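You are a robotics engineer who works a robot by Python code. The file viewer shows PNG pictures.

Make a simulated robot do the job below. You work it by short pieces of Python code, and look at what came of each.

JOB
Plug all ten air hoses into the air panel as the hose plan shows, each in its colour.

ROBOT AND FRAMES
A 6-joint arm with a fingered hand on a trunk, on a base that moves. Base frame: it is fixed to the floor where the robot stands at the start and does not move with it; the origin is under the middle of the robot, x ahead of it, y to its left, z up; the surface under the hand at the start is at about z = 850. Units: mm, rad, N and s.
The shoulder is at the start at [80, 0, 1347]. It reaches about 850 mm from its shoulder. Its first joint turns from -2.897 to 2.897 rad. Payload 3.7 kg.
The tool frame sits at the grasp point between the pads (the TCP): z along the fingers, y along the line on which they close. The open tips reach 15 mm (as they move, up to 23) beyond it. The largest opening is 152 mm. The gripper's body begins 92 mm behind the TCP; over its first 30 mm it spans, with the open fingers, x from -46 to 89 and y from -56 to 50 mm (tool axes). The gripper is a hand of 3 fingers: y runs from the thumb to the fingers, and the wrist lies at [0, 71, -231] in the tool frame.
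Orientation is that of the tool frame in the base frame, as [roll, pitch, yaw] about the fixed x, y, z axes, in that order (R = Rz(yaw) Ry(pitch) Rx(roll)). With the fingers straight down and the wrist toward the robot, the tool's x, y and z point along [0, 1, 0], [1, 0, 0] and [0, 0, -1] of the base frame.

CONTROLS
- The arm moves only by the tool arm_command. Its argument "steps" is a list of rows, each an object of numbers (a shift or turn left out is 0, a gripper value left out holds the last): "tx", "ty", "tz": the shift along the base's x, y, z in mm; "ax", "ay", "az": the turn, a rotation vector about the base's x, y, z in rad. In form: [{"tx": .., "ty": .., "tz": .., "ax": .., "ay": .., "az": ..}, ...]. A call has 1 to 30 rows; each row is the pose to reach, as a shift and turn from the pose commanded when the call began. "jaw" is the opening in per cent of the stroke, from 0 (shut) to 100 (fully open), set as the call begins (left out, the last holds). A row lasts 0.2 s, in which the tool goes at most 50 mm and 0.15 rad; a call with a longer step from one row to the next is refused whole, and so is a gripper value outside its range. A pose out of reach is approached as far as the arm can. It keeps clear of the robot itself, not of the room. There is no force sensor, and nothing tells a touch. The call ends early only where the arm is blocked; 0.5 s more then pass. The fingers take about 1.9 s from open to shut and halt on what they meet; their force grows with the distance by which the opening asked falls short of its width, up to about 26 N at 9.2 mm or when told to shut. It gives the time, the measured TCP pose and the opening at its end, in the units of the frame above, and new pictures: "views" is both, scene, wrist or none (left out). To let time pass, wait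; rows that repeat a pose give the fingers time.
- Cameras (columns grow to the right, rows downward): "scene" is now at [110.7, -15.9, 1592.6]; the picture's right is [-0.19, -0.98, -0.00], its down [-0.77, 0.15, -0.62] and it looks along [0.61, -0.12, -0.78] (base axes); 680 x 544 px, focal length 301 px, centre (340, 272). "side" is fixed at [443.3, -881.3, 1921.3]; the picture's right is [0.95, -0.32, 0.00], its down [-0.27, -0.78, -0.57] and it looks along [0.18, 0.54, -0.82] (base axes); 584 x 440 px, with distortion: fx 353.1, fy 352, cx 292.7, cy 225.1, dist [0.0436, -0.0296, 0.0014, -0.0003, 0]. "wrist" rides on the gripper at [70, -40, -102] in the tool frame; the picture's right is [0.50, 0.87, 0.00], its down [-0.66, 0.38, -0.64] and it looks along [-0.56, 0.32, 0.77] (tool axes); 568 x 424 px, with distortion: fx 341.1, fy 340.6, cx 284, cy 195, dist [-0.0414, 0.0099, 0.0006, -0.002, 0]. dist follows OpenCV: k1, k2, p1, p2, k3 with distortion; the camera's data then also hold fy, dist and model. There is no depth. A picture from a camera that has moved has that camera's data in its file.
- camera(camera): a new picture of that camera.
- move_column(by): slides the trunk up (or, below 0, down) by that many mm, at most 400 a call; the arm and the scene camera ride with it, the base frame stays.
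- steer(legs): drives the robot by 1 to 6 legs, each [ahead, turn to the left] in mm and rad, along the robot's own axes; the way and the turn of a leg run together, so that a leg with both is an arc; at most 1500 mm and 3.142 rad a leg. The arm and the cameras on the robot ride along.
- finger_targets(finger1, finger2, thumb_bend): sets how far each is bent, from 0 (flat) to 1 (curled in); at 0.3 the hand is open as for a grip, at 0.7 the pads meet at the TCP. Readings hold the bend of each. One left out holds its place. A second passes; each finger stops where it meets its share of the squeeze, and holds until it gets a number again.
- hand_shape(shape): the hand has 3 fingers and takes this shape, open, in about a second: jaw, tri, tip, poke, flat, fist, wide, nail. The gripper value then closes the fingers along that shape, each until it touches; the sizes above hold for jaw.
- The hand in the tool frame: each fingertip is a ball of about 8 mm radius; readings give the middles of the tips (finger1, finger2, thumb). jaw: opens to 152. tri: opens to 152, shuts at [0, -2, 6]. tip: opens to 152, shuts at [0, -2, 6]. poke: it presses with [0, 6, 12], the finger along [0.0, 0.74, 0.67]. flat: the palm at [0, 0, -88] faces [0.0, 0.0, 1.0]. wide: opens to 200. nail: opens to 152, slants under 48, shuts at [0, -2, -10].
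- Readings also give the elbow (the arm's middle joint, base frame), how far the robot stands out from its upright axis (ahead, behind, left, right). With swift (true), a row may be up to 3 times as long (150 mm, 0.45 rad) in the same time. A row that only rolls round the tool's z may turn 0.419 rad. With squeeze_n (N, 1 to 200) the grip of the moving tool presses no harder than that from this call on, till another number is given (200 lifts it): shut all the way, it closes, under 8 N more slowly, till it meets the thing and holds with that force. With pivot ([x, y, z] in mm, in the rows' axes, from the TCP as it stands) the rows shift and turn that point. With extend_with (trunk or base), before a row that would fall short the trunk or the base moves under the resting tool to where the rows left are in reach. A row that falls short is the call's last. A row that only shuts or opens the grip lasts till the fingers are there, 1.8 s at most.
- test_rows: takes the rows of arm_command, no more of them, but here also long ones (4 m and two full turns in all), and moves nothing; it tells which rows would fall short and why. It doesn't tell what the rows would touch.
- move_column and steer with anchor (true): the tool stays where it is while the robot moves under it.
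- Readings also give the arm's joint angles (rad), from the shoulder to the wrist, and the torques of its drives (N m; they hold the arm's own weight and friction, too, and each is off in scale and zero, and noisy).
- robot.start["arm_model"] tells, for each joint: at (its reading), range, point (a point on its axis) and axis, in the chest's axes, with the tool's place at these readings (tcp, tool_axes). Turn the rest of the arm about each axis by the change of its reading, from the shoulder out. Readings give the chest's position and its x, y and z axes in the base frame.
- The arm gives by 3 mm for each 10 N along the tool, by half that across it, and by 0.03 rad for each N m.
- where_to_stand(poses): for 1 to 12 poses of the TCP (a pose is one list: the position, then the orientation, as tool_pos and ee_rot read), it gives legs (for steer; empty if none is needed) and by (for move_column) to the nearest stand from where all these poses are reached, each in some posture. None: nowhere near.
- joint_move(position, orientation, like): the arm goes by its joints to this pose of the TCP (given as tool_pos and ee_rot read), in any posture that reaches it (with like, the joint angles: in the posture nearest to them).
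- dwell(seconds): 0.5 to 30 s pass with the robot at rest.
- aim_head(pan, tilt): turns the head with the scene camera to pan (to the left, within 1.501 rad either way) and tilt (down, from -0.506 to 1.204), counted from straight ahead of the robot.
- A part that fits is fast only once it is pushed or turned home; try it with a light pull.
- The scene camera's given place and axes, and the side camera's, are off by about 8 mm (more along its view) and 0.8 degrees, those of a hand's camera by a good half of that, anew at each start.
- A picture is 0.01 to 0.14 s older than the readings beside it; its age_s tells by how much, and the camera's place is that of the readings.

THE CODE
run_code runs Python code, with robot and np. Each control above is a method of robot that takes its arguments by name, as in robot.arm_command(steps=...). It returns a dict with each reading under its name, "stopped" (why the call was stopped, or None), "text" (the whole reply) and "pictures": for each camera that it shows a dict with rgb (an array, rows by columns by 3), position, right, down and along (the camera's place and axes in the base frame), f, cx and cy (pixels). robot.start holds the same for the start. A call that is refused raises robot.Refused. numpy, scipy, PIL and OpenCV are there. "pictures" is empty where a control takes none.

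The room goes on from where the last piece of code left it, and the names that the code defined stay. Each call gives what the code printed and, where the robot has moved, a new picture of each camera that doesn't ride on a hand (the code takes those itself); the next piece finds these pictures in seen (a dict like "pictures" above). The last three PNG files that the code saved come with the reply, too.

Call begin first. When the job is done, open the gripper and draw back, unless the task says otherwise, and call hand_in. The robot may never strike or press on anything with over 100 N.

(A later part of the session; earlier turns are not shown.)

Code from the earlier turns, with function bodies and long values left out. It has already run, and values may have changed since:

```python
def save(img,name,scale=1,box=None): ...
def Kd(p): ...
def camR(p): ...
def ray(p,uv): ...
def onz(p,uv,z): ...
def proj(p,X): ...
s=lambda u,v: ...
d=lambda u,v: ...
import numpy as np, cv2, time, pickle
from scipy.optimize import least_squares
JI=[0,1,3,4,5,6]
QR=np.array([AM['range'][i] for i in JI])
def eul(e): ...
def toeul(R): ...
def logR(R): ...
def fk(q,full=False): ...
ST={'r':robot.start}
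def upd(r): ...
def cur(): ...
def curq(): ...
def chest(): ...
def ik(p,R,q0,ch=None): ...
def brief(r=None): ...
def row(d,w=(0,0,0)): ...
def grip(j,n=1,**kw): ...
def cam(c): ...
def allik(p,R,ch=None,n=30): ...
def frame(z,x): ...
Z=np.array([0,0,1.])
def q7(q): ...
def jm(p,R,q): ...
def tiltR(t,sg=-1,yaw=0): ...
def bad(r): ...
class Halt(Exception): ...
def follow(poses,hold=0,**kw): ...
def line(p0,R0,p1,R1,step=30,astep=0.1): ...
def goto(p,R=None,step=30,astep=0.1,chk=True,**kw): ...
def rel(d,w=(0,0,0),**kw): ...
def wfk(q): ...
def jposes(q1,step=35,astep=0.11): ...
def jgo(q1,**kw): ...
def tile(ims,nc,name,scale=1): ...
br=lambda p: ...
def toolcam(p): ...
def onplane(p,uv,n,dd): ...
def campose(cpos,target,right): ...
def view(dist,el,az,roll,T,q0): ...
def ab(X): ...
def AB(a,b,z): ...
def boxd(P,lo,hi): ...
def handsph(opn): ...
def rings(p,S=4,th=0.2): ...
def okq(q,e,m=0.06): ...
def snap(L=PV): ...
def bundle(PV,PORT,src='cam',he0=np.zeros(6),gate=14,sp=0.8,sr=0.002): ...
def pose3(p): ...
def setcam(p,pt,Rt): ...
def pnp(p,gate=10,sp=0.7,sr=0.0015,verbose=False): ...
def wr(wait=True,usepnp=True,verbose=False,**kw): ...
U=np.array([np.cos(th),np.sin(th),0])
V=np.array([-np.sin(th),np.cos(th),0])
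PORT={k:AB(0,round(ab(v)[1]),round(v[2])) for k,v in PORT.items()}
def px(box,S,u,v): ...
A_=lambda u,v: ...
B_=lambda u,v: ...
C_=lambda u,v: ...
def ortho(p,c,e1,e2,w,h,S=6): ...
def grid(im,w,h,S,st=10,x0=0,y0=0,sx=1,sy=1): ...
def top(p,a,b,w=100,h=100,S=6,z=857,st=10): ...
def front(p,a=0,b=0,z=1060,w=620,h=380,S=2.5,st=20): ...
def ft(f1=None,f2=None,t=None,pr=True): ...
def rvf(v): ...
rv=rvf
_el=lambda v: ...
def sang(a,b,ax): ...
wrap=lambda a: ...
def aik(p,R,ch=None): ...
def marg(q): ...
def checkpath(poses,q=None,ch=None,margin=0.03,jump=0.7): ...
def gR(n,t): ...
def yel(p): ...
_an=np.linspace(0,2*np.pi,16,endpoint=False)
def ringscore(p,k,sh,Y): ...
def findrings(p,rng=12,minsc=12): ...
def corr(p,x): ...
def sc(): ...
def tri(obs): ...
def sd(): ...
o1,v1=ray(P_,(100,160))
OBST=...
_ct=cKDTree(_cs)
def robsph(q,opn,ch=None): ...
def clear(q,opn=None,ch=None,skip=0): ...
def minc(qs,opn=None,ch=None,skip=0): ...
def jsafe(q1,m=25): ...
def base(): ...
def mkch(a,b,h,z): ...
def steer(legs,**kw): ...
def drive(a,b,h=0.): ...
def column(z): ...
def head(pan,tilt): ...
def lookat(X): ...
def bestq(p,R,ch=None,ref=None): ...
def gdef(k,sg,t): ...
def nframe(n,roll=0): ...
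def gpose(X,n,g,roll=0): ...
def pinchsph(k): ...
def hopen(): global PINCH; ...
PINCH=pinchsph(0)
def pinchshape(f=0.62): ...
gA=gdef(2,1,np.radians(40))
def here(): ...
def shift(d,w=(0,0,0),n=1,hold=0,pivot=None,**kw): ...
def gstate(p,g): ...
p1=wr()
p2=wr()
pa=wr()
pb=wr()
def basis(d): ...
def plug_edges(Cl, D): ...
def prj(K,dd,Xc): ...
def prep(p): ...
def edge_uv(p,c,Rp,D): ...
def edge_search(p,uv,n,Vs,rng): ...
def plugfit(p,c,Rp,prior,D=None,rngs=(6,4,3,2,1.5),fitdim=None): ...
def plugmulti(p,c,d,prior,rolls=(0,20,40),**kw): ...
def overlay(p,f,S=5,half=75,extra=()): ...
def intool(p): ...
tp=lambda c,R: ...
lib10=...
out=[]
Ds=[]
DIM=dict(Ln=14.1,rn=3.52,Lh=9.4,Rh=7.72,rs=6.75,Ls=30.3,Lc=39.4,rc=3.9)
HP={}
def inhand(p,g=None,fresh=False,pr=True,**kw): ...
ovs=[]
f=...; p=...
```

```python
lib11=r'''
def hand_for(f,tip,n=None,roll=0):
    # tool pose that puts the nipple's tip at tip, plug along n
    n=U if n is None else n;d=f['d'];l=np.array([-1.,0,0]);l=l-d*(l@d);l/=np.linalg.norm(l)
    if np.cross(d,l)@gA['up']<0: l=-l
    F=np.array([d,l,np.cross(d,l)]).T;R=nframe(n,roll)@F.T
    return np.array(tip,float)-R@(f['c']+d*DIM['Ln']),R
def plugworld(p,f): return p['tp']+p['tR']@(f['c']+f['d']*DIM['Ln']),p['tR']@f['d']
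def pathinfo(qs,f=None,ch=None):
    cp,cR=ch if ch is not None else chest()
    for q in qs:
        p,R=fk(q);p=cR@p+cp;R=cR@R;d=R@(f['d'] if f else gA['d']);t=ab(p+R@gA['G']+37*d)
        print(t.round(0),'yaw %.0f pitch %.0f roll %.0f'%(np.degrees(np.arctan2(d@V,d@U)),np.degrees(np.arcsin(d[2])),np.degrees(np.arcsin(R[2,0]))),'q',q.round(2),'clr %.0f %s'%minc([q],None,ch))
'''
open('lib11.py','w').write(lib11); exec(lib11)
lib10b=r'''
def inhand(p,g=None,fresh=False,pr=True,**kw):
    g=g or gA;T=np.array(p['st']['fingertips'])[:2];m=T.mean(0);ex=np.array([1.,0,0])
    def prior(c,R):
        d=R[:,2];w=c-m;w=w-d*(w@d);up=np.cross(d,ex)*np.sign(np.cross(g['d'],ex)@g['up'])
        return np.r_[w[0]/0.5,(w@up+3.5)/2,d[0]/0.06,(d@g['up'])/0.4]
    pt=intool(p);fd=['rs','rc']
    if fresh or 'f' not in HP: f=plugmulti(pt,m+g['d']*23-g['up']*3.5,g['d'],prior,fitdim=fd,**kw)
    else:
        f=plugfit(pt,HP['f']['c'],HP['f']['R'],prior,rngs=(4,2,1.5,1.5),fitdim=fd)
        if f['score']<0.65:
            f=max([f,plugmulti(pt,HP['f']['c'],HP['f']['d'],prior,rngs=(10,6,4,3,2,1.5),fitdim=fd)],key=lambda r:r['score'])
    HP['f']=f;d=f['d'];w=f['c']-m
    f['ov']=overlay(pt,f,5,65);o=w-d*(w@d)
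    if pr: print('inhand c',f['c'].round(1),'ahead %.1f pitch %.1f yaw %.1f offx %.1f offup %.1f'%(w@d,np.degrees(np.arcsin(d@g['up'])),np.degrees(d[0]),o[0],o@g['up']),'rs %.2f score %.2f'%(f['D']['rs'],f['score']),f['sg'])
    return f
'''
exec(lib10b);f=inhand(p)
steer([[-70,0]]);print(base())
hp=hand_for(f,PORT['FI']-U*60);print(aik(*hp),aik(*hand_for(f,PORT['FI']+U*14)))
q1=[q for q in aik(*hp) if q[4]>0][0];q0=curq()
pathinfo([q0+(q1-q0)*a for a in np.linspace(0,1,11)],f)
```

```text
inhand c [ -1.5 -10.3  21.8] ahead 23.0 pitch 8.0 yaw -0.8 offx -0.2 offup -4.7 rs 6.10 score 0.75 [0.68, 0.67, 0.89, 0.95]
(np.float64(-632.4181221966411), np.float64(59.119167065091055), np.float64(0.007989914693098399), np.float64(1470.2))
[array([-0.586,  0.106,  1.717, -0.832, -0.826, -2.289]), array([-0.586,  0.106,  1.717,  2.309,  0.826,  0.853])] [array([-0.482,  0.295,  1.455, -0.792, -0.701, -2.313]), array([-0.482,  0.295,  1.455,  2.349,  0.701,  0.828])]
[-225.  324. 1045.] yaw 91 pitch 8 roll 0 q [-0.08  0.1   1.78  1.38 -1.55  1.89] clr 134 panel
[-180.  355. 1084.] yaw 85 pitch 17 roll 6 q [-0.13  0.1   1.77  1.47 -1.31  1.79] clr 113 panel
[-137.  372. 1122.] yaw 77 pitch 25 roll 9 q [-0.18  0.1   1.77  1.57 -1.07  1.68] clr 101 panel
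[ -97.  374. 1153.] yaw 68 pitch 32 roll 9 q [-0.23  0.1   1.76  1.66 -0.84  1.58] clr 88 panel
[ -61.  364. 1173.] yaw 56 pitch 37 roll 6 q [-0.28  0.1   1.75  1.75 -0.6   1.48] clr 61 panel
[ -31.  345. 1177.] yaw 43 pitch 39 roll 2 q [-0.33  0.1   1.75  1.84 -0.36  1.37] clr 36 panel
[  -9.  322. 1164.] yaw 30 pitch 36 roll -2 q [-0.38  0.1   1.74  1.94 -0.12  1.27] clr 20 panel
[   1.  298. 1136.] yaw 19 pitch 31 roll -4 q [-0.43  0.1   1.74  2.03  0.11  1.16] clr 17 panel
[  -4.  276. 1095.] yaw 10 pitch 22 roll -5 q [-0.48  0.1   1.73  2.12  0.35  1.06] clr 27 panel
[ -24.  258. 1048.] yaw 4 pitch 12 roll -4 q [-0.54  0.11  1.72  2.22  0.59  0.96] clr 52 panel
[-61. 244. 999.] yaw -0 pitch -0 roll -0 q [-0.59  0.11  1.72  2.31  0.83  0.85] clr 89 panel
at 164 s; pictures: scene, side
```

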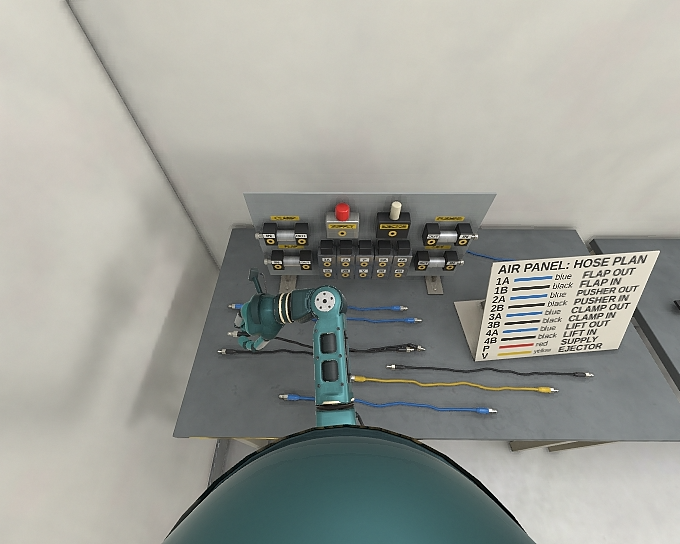

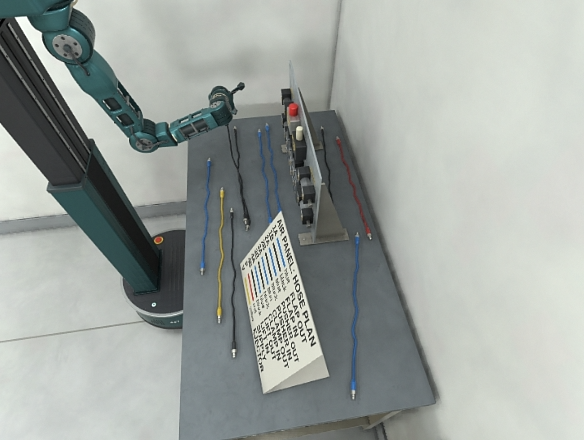

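```python
lib12=r'''
from scipy.optimize import minimize
_OB=np.array([v for v in OBST.values()],float)
def qeval(q,ch,H,plug):
    cp,cR=ch;p,R,pts=fk(q,True);P=H[:,:3]@R.T+p;t=np.linspace(0,1,5)[:,None]
    P=np.vstack([P,pts[1]+(pts[2]-pts[1])*t,pts[2]+(pts[4]-pts[2])*t,pts[5][None]]);r=np.r_[H[:,3],[62]*5,[50]*5,45]
    A=ab(P@cR.T+cp);dd=np.maximum(_OB[:,None,0]-A,A-_OB[:,None,1]);D=np.linalg.norm(np.maximum(dd,0),axis=-1)+np.minimum(dd.max(-1),0)
    c=min((D-r).min(),(_ct.query(A)[0]-r).min()-2)
    # own body: column behind the axis, head and chest
    Pl=P[:len(H)];own=min(boxd(Pl,[-230,-110,-1400],[-50,110,100]).min(),boxd(Pl,[-150,-310,-20],[190,310,380]).min())-60
    R=cR@R;p=cR@p+cp
    return min(c,own+40),p+R@gA['G'],R
def plan(q1,q0=None,ch=None,m=45,plug=False,tether=None,tl=450,nv=1,zmin=900,seed=0,verbose=True,wl=1.,opn='auto'):
    q0=curq() if q0 is None else q0;ch=ch or chest();q1=np.array(q1,float)
    o=hopen() if opn=='auto' else opn;H=PINCH if o is None else handsph(o)
    if plug: H=np.vstack([H,np.r_[gA['G']+gA['d']*34,6]])
    e0,e1=qeval(q0,ch,H,plug),qeval(q1,ch,H,plug);N=14 if nv==1 else 18
    ts=np.linspace(0,1,N+1)[1:-1]
    lim=np.minimum(m,np.minimum(e0[0]+ts*200,e1[0]+(1-ts)*200)-2);zl=np.minimum(zmin,np.minimum(e0[1][2]+ts*200,e1[1][2]+(1-ts)*200))
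    def curve(x,t):
        B=np.array([np.sin(np.pi*(k+1)*t) for k in range(nv)]).T
        return q0+(q1-q0)*t[:,None]+B@x.reshape(nv,6)
    def res(x):
        Q=curve(x,ts);E=[qeval(q,ch,H,plug) for q in Q];c=np.array([e[0] for e in E]);X=np.array([e0[1]]+[e[1] for e in E]+[e1[1]])
        r=[np.maximum(lim-c,0)/3,np.diff(X,axis=0).ravel()/60,x*0.8,np.maximum(QR[:,0]+0.07-Q,0).ravel()*60,np.maximum(Q-QR[:,1]+0.07,0).ravel()*60,np.maximum(0.55-Q[:,2],0)*40,np.maximum(zl-X[1:-1,2],0)/5]
        if plug: r+=[np.array([(e[2]@gA['d'])[2] for e in E])*1.5*wl,np.array([e[2][2,0] for e in E])*1.5*wl]
        if tether is not None: r.append(np.maximum(np.linalg.norm(X[1:-1]-tether,axis=1)-tl,0)/5)
        return np.concatenate(r)
    best=None;rng=np.random.default_rng(seed)
    for k in range(5):
        x0=np.zeros(6*nv) if k==0 else rng.normal(0,0.35,6*nv)
        s_=least_squares(res,x0,max_nfev=25,diff_step=None)
        viol=np.abs(s_.fun[:len(ts)]).max()*3
        if best is None or s_.cost<best[0]: best=(s_.cost,s_.x,viol)
        if viol<10: break
    Q=curve(best[1],np.linspace(0,1,61));E=[qeval(q,ch,H,plug) for q in Q];c=np.array([e[0] for e in E])
    tt=np.linspace(0,1,61);need=np.minimum(m*0.5,np.minimum(e0[0]+tt*50,e1[0]+(1-tt)*50)-4)
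    ok=(c>=need).all() and min(marg(q) for q in Q[2:-2])>0.015
    if verbose: print('plan ok',ok,'min clr %.0f'%c.min(),'len %.0f'%np.linalg.norm(np.diff([e[1] for e in E],axis=0),axis=1).sum(),'zmax %.0f'%max(e[1][2] for e in E),'' if tether is None else 'tether %.0f'%max(np.linalg.norm(e[1]-tether) for e in E))
    return ok,Q
def runq(Q,step=30,astep=0.1,jstep=0.12,**kw):
    from scipy.interpolate import interp1d
    Qf=interp1d(np.linspace(0,1,len(Q)),Q,axis=0)(np.linspace(0,1,400));p0,R0=cur();pm,Rm=wfk(Qf[0]);w0=logR(R0@Rm.T)
    PS=[wfk(q) for q in Qf];PS=[(p+(p0-pm)*(1-i/399),rv(w0*(1-i/399))@R) for i,(p,R) in enumerate(PS)]
    c=np.r_[0,np.cumsum([max(np.linalg.norm(a[0]-b[0])/step,np.arccos(np.clip((np.trace(a[1]@b[1].T)-1)/2,-1,1))/astep,np.abs(qa-qb).max()/jstep) for a,b,qa,qb in zip(PS,PS[1:],Qf,Qf[1:])])]
    n=max(int(np.ceil(c[-1])),1);idx=[min(int(np.searchsorted(c,c[-1]*(i+1)/n-1e-9)),399) for i in range(n)];idx[-1]=399
    r=follow([PS[i] for i in idx],**kw)
    if np.abs(curq()-Q[-1]).max()>0.25: print('posture differs',curq(),Q[-1])
    return r
def move(q1,step=30,**kw):
    ok,Q=plan(q1,**kw)
    if not ok and kw.get('nv',1)==1: kw['nv']=2;ok,Q=plan(q1,**kw)
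    if not ok: raise Halt()
    return runq(Q,step=step)
'''
open('lib12.py','w').write(lib12); exec(lib12)
t0=time.time();ok,Q=plan(q1,plug=True,m=55);print(time.time()-t0);pathinfo(Q[::6],f)
```

```text
plan ok True min clr 55 len 237 zmax 1040 
0.535879373550415
[-225.  324. 1045.] yaw 91 pitch 8 roll 0 q [-0.08  0.1   1.78  1.38 -1.55  1.89] clr 134 panel
[-210.  348. 1031.] yaw 80 pitch 12 roll -1 q [-0.14  0.02  1.76  1.39 -1.27  1.84] clr 133 panel
[-193.  354. 1013.] yaw 69 pitch 14 roll -2 q [-0.21 -0.06  1.74  1.42 -0.99  1.78] clr 135 panel
[-174.  345.  997.] yaw 58 pitch 15 roll -2 q [-0.28 -0.12  1.73  1.46 -0.73  1.71] clr 128 table
[-153.  325.  987.] yaw 47 pitch 16 roll -1 q [-0.33 -0.16  1.72  1.51 -0.47  1.63] clr 117 table
[-129.  299.  984.] yaw 37 pitch 16 roll 1 q [-0.39 -0.17  1.71  1.59 -0.23  1.53] clr 114 table
[-105.  270.  987.] yaw 27 pitch 17 roll 1 q [-0.44 -0.16  1.71  1.7   0.    1.42] clr 117 table
[-83. 246. 992.] yaw 17 pitch 16 roll 1 q [-0.48 -0.12  1.7   1.83  0.22  1.29] clr 105 panel
[-67. 231. 997.] yaw 9 pitch 13 roll 1 q [-0.52 -0.06  1.71  1.98  0.43  1.15] clr 93 panel
[-59. 230. 999.] yaw 3 pitch 7 roll 0 q [-0.55  0.02  1.71  2.14  0.63  1.01] clr 88 panel
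[-61. 244. 999.] yaw -0 pitch -0 roll -0 q [-0.59  0.11  1.72  2.31  0.83  0.85] clr 89 panel
at 164 s; pictures: none, as the robot has not moved
```

```python
runq(Q,step=20);brief()
p=wr(verbose=True);f=inhand(p);tip,dw=plugworld(p,f);print('tip',ab(tip)-ab(PORT['FI']),'dir',[dw@U,dw@V,dw@Z])
save(p,'w.png',2);save(f['ov'],'a.png')
```

```text
t 174.3 pos [699.8, 246.8, 1007.5] rot [-2.585, -0.004, -1.769] open 37.8 q [-0.585  0.103  1.719  2.309  0.824  0.848] chestz 1468.8 stop None
pnp ['FI'] d [ 0.001 -0.017 -0.006] [-0.001  0.002 -0.007] rms 0.0002507986112795184
inhand c [ -2.7 -11.1  21.2] ahead 23.1 pitch 10.4 yaw -3.7 offx -0.3 offup -4.8 rs 6.14 score 0.62 [0.42, 0.61, 0.83, 0.97]
tip [-58.733   2.21    1.136] dir [np.float64(0.9977608554878429), np.float64(0.05290954505176793), np.float64(0.04091277671561591)]
at 175 s; pictures: scene, side, w.png, a.png
```

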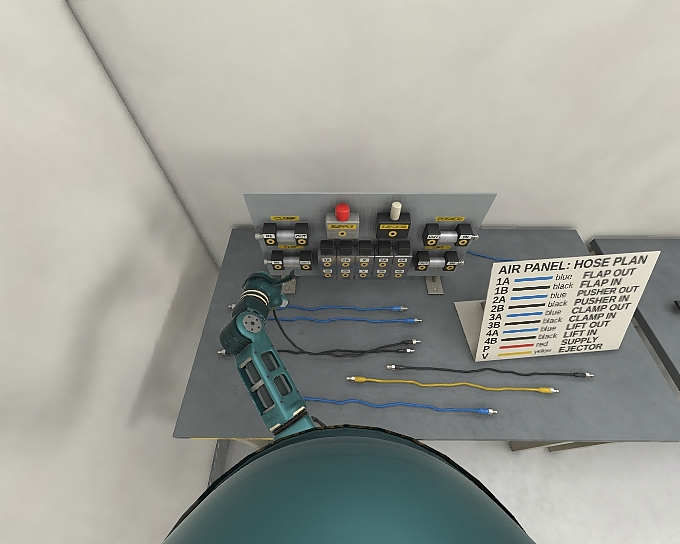

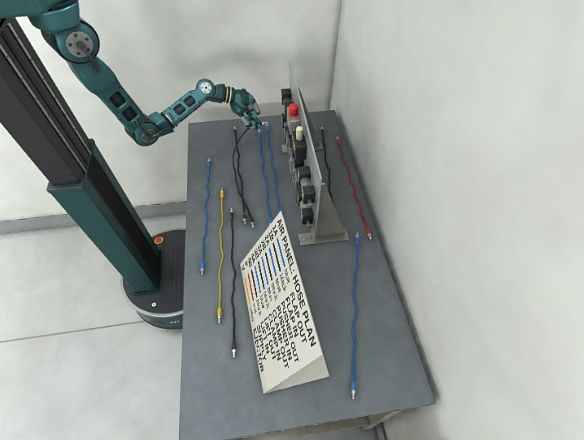

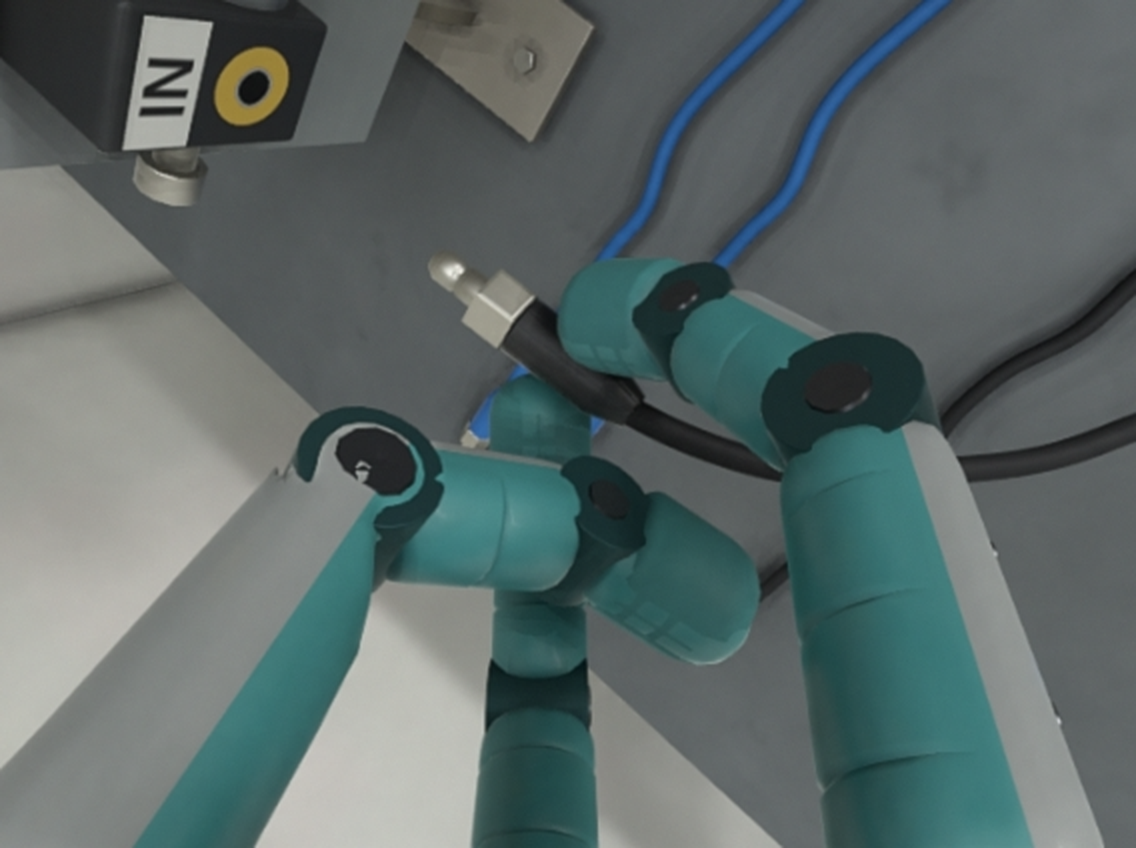

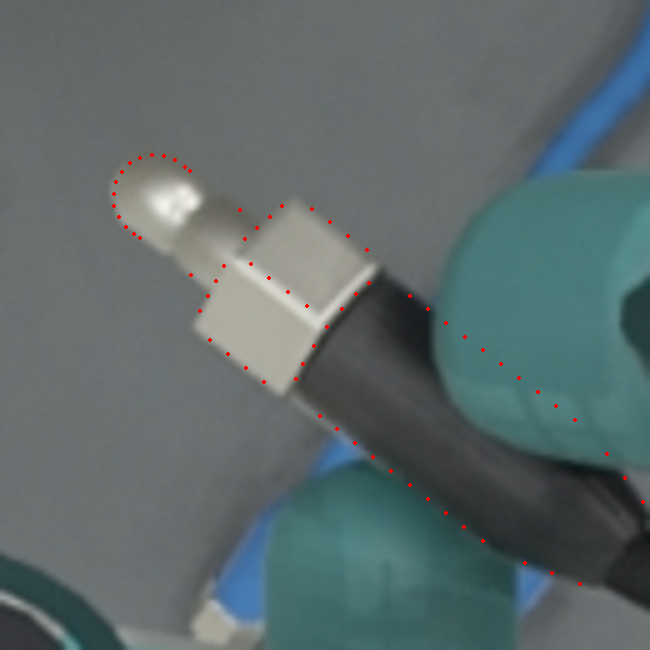

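```python
lib13=r'''
def look(port,pr=True,**kw):
    p=wr(**kw);f=inhand(p,pr=pr);tip,dw=plugworld(p,f);e=ab(tip)-ab(PORT[port]);p['f']=f;p['e']=e;p['dw']=dw;p['tip']=tip
    C=np.cos(_an)[:,None]*V+np.sin(_an)[:,None]*Z
    p['ov']=overlay(p,dict(c=p['tp']+p['tR']@f['c'],R=p['tR']@f['R'],d=dw,D=f['D']),5,62,[PORT[port]+10*C,PORT[port][None]])
    if pr: print('  tip',e.round(2),'yaw %.1f pitch %.1f'%(np.degrees(dw@V),np.degrees(dw@Z)),'rings',p.get('nr'),'tq',np.array(p['st']['joint torques'])[JI])
    return p
def servo(p,a,turn=True,off=(0,0),step=8):
    d=U*(a-p['e'][0])+V*(off[0]-p['e'][1])+Z*(off[1]-p['e'][2]);w=np.cross(p['dw'],U) if turn else np.zeros(3)
    n=int(max(1,np.ceil(np.linalg.norm(d)/step),np.ceil(np.linalg.norm(w)/0.05)))
    p0,R0=cur();piv=p['tip']-p['tp'];ok,qs=checkpath(line(p0,R0,p0+d+piv-rv(w)@piv,rv(w)@R0,10,0.05),margin=0.005)
    if not ok: print('servo: joint limit',qs[-1]);raise Halt()
    return shift(d,w,n=n,pivot=piv)
'''
open('lib13.py','w').write(lib13); exec(lib13)
p=look('FI');servo(p,-15);p=look('FI');o1=p['ov'];servo(p,-4);p=look('FI');brief();tile([o1,p['ov']],2,'a.png');save(p,'w.png',2)
```

```text
inhand c [ -2.5 -11.2  21. ] ahead 23.1 pitch 10.8 yaw -3.4 offx -0.2 offup -4.8 rs 6.15 score 0.63 [0.46, 0.59, 0.85, 0.97]
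Traceback (most recent call last):
  File "code42", line 16, in <module>
    p=look('FI');servo(p,-15);p=look('FI');o1=p['ov'];servo(p,-4);p=look('FI');brief();tile([o1,p['ov']],2,'a.png');save(p,'w.png',2)
TypeError: unsupported operand type(s) for *: 'dict' and 'float'
at 175 s; pictures: scene, side
```

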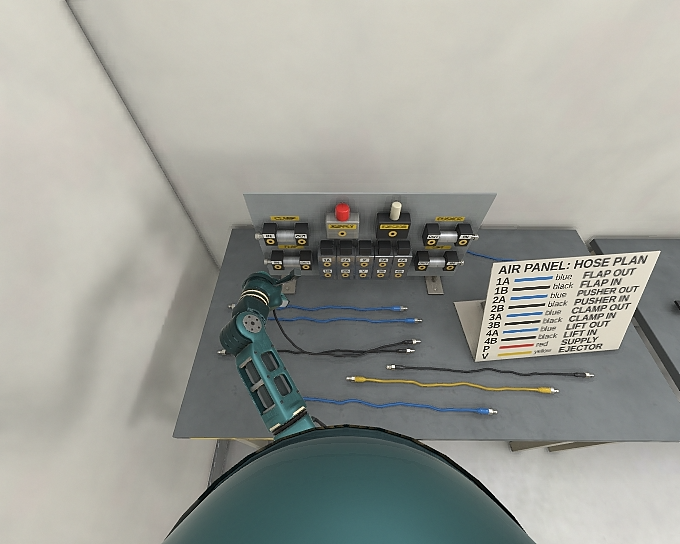

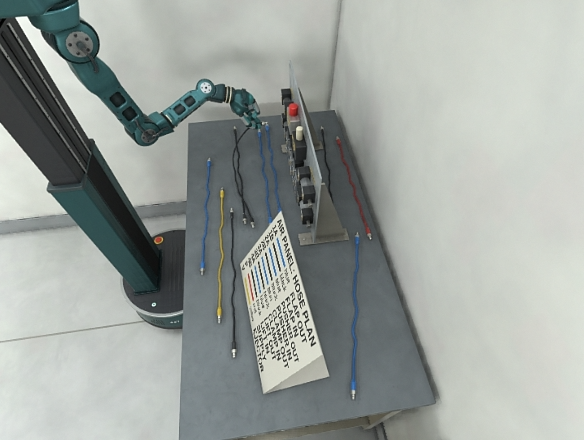

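```python
lib13=lib13.replace("p['f']=f;","p['fit']=f;");open('lib13.py','w').write(lib13); exec(lib13)
p=look('FI');servo(p,-15);p=look('FI');o1=p['ov'];servo(p,-4);p=look('FI');brief();tile([o1,p['ov']],2,'a.png');save(p,'w.png',2)
```

```text
inhand c [ -2.6 -11.1  21.1] ahead 23.1 pitch 10.6 yaw -3.5 offx -0.2 offup -4.8 rs 6.15 score 0.63 [0.45, 0.6, 0.84, 0.97]
  tip [-58.68   2.02   1.44] yaw 2.9 pitch 2.6 rings 1 tq [-2.62  9.14  7.83 -0.38 -0.94 -0.2 ]
inhand c [ -2.6 -11.3  20.8] ahead 23.1 pitch 11.8 yaw -3.6 offx -0.3 offup -4.8 rs 6.14 score 0.63 [0.48, 0.58, 0.88, 0.98]
  tip [-14.46  -0.67   0.93] yaw 0.2 pitch 1.2 rings 1 tq [-2.69 11.16  7.91 -0.36 -0.97 -0.21]
inhand c [ -2.5 -11.4  20.6] ahead 23.0 pitch 11.9 yaw -3.6 offx -0.1 offup -4.7 rs 6.21 score 0.68 [0.62, 0.56, 0.89, 0.98]
  tip [-3.69 -0.46  0.12] yaw -0.2 pitch 0.4 rings 1 tq [-2.69 11.79  7.92 -0.38 -0.96 -0.21]
t 179.2 pos [755.1, 236.9, 1007.6] rot [-2.647, -0.002, -1.823] open 37.8 q [-0.508  0.288  1.51   2.377  0.831  0.812] chestz 1468.8 stop None
at 179 s; pictures: scene, side, a.png, w.png
```

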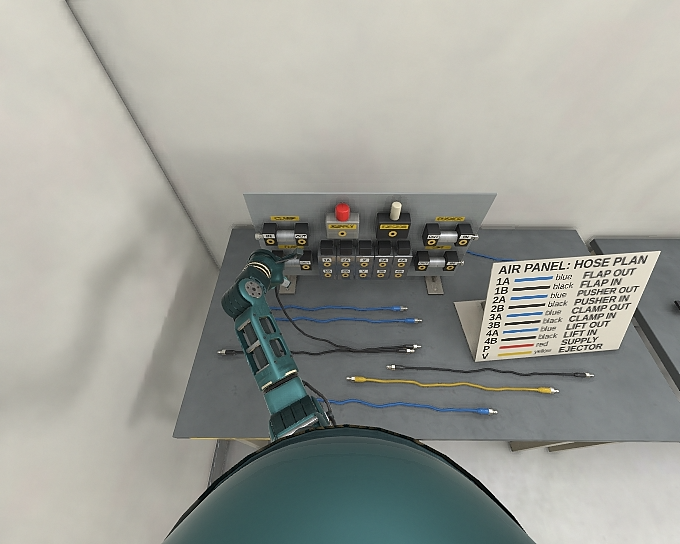

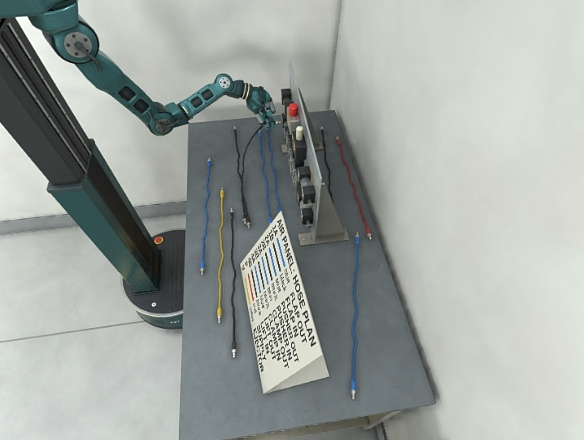

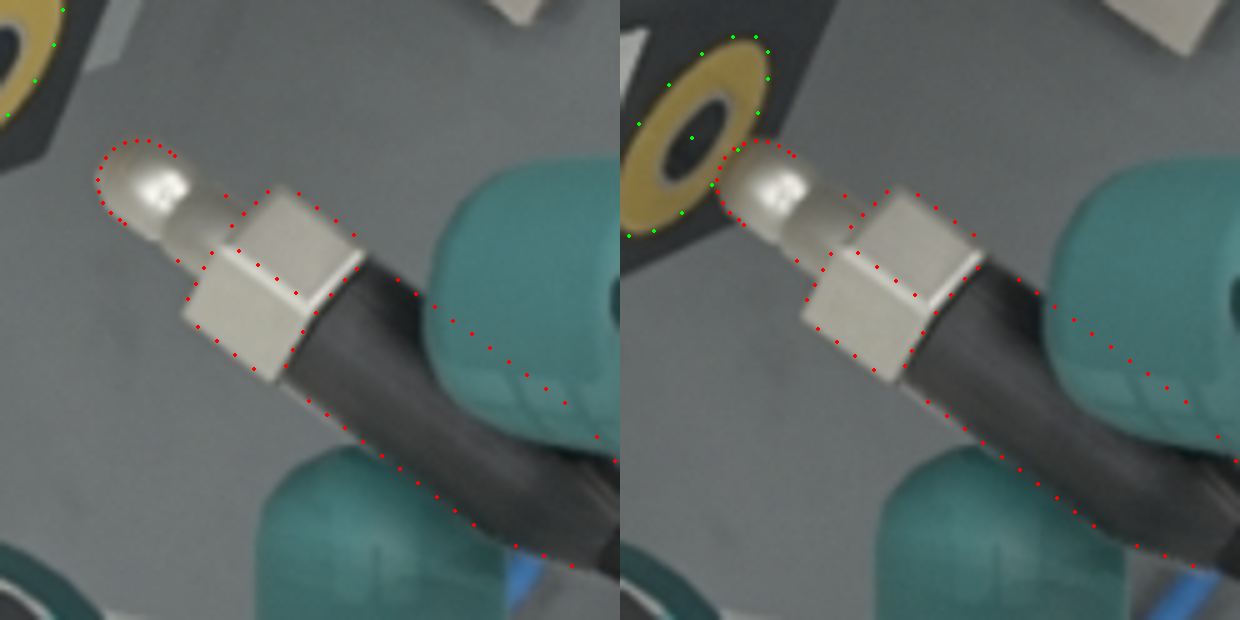

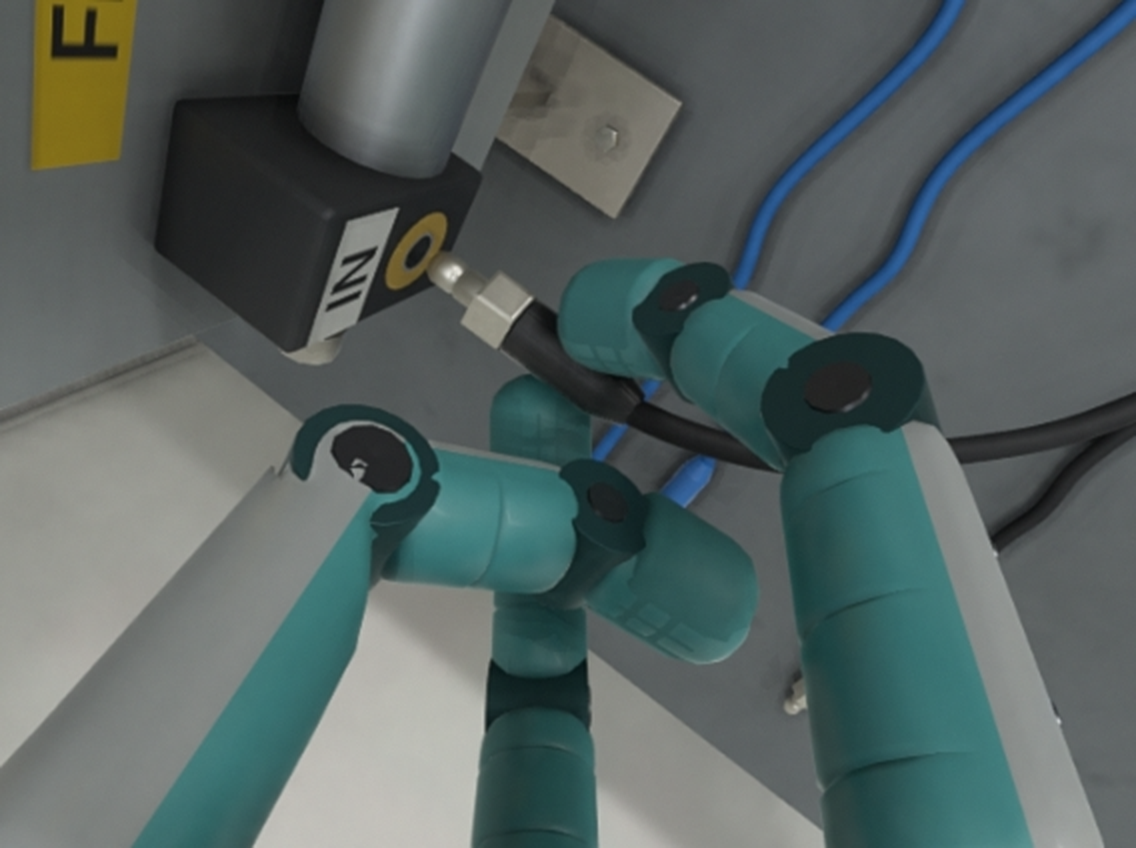

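```python
def jac(q):
    p,R=wfk(q);J=np.zeros((3,6))
    for i in range(6):
        dq=np.zeros(6);dq[i]=1e-4;J[:,i]=(wfk(q+dq)[0]-p)/1e-4/1000
    return J
def tq(): return np.array(ST['r']['joint torques'])[JI]
def force(t0):
    J=jac(curq());w=np.array([1/.2,1/.35,1/.25,1/.08,1/.08,1/.05]);F=np.linalg.lstsq(J.T*w[:,None],(tq()-t0)*w,rcond=None)[0];return np.array([F@U,F@V,F[2]])
t0=tq();ovs=[]
servo(p,-1,turn=False);p=look('FI');print('F',force(t0));ovs.append(p['ov'])
for i in range(4):
    shift(U*3,n=2);p=look('FI');F=force(t0);print('F',F,ST['r']['fingertips'][:2]);ovs.append(p['ov'])
    if F[0]>6: break
tile(ovs,3,'a.png')
```

```text
inhand c [ -2.4 -11.8  19.9] ahead 22.9 pitch 13.3 yaw -3.6 offx -0.0 offup -4.5 rs 6.20 score 0.68 [0.63, 0.54, 0.88, 0.99]
  tip [-1.34 -0.23  0.88] yaw -0.2 pitch 1.7 rings 0 tq [-2.85 12.09  7.84 -0.37 -0.95 -0.23]
F [-0.323  0.063  0.273]
inhand c [ -1.1 -13.4  17.2] ahead 22.8 pitch 21.0 yaw -0.5 offx 0.0 offup -4.2 rs 6.09 score 0.59 [0.46, 0.46, 0.92, 0.83]
  tip [ 1.29 -1.82  5.67] yaw -3.3 pitch 9.4 rings 0 tq [-2.89 11.98  7.93 -0.35 -0.93 -0.22]
F [-0.67   0.085  0.451] [[11.2, 5.9, 5.3], [-13.1, 7.3, 5.8]]
inhand c [  0.8 -13.9  14.7] ahead 22.0 pitch 28.5 yaw 4.4 offx 0.1 offup -4.3 rs 6.03 score 0.51 [0.41, 0.42, 0.8, 0.62]
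  tip [ 0.8  -5.86 10.01] yaw -8.0 pitch 16.6 rings 0 tq [-2.04 14.04  8.24 -0.58 -1.4  -0.22]
F [3.757 0.111 0.   ] [[11.2, 5.9, 5.3], [-13.1, 7.3, 5.8]]
inhand c [ -1.  -16.2  15.3] ahead 23.3 pitch 22.7 yaw -2.1 offx 0.1 offup -4.2 rs 6.75 score 0.25 [0.43, 0.26, 0.0, 0.0]
  tip [ 8.54 -1.39  9.86] yaw -1.6 pitch 11.1 rings 0 tq [-2.84 12.18  7.84 -0.33 -0.88 -0.23]
F [-0.691  0.019  0.375] [[7.1, 4.4, 3.8], [-7.6, 5.0, 4.2]]
inhand c [ -6.  -15.1  21.7] ahead 27.1 pitch 3.3 yaw -11.9 offx -0.1 offup -2.5 rs 7.99 score 0.28 [0.44, 0.25, 0.14, 0.0]
  tip [13.58  5.61 -1.35] yaw 8.1 pitch -8.1 rings 0 tq [-2.73 12.33  7.71 -0.36 -0.92 -0.24]
F [-0.    -0.014  0.008] [[7.1, 4.4, 3.8], [-7.6, 5.0, 4.2]]
at 186 s; pictures: scene, side, a.png
```

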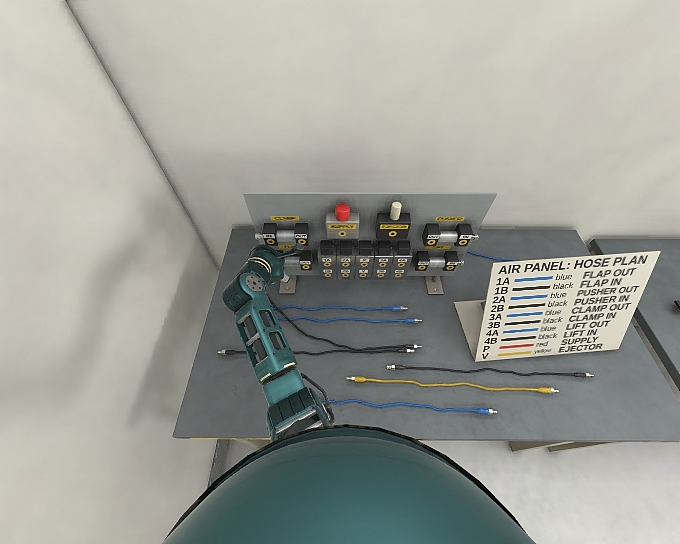

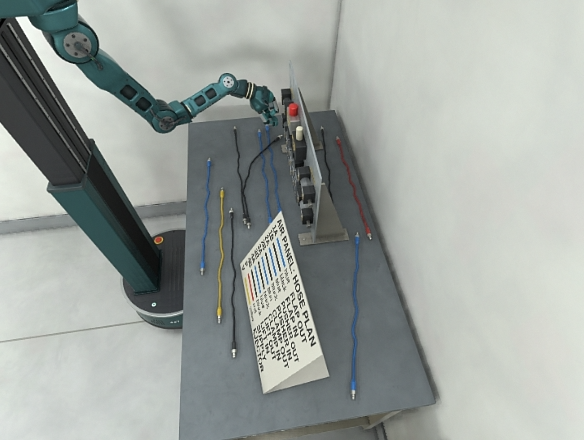

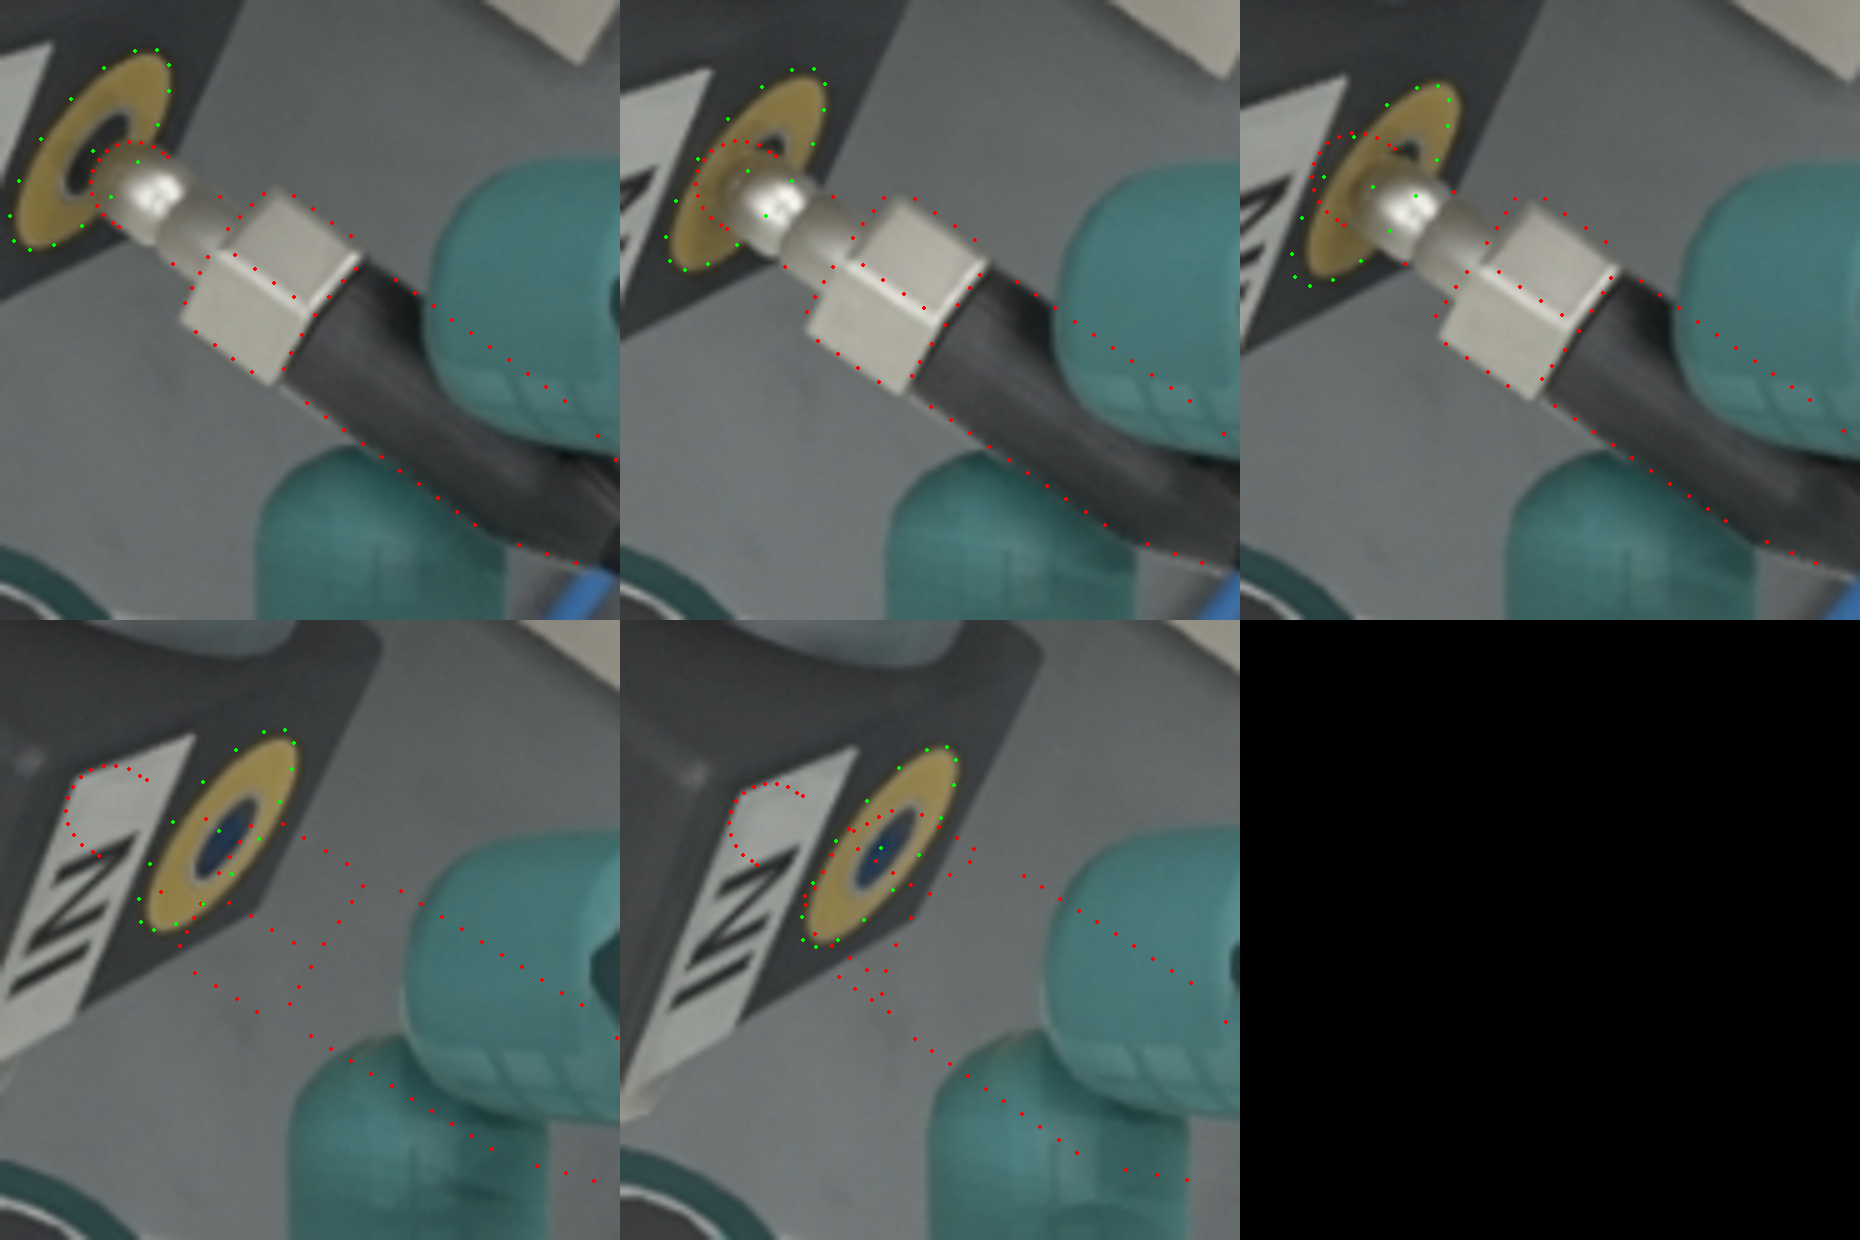

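```python
ins1=ovs
shift(-U*70,n=4);ft(0.62,0.62)
p=wr();S_=sc()
save(top(S_,-180,100,800,500,2,857,50),'b.png');save(p,'w.png',2)
```

```text
{'finger1': 0.62, 'finger2': 0.62} bend [0.62, 0.62, 1.0] tips [[19.8, 11.7, 5.6], [-20.1, 12.2, 7.2], [0.6, 29.1, -41.6]] open 39.1
at 189 s; pictures: scene, side, b.png, w.png
```

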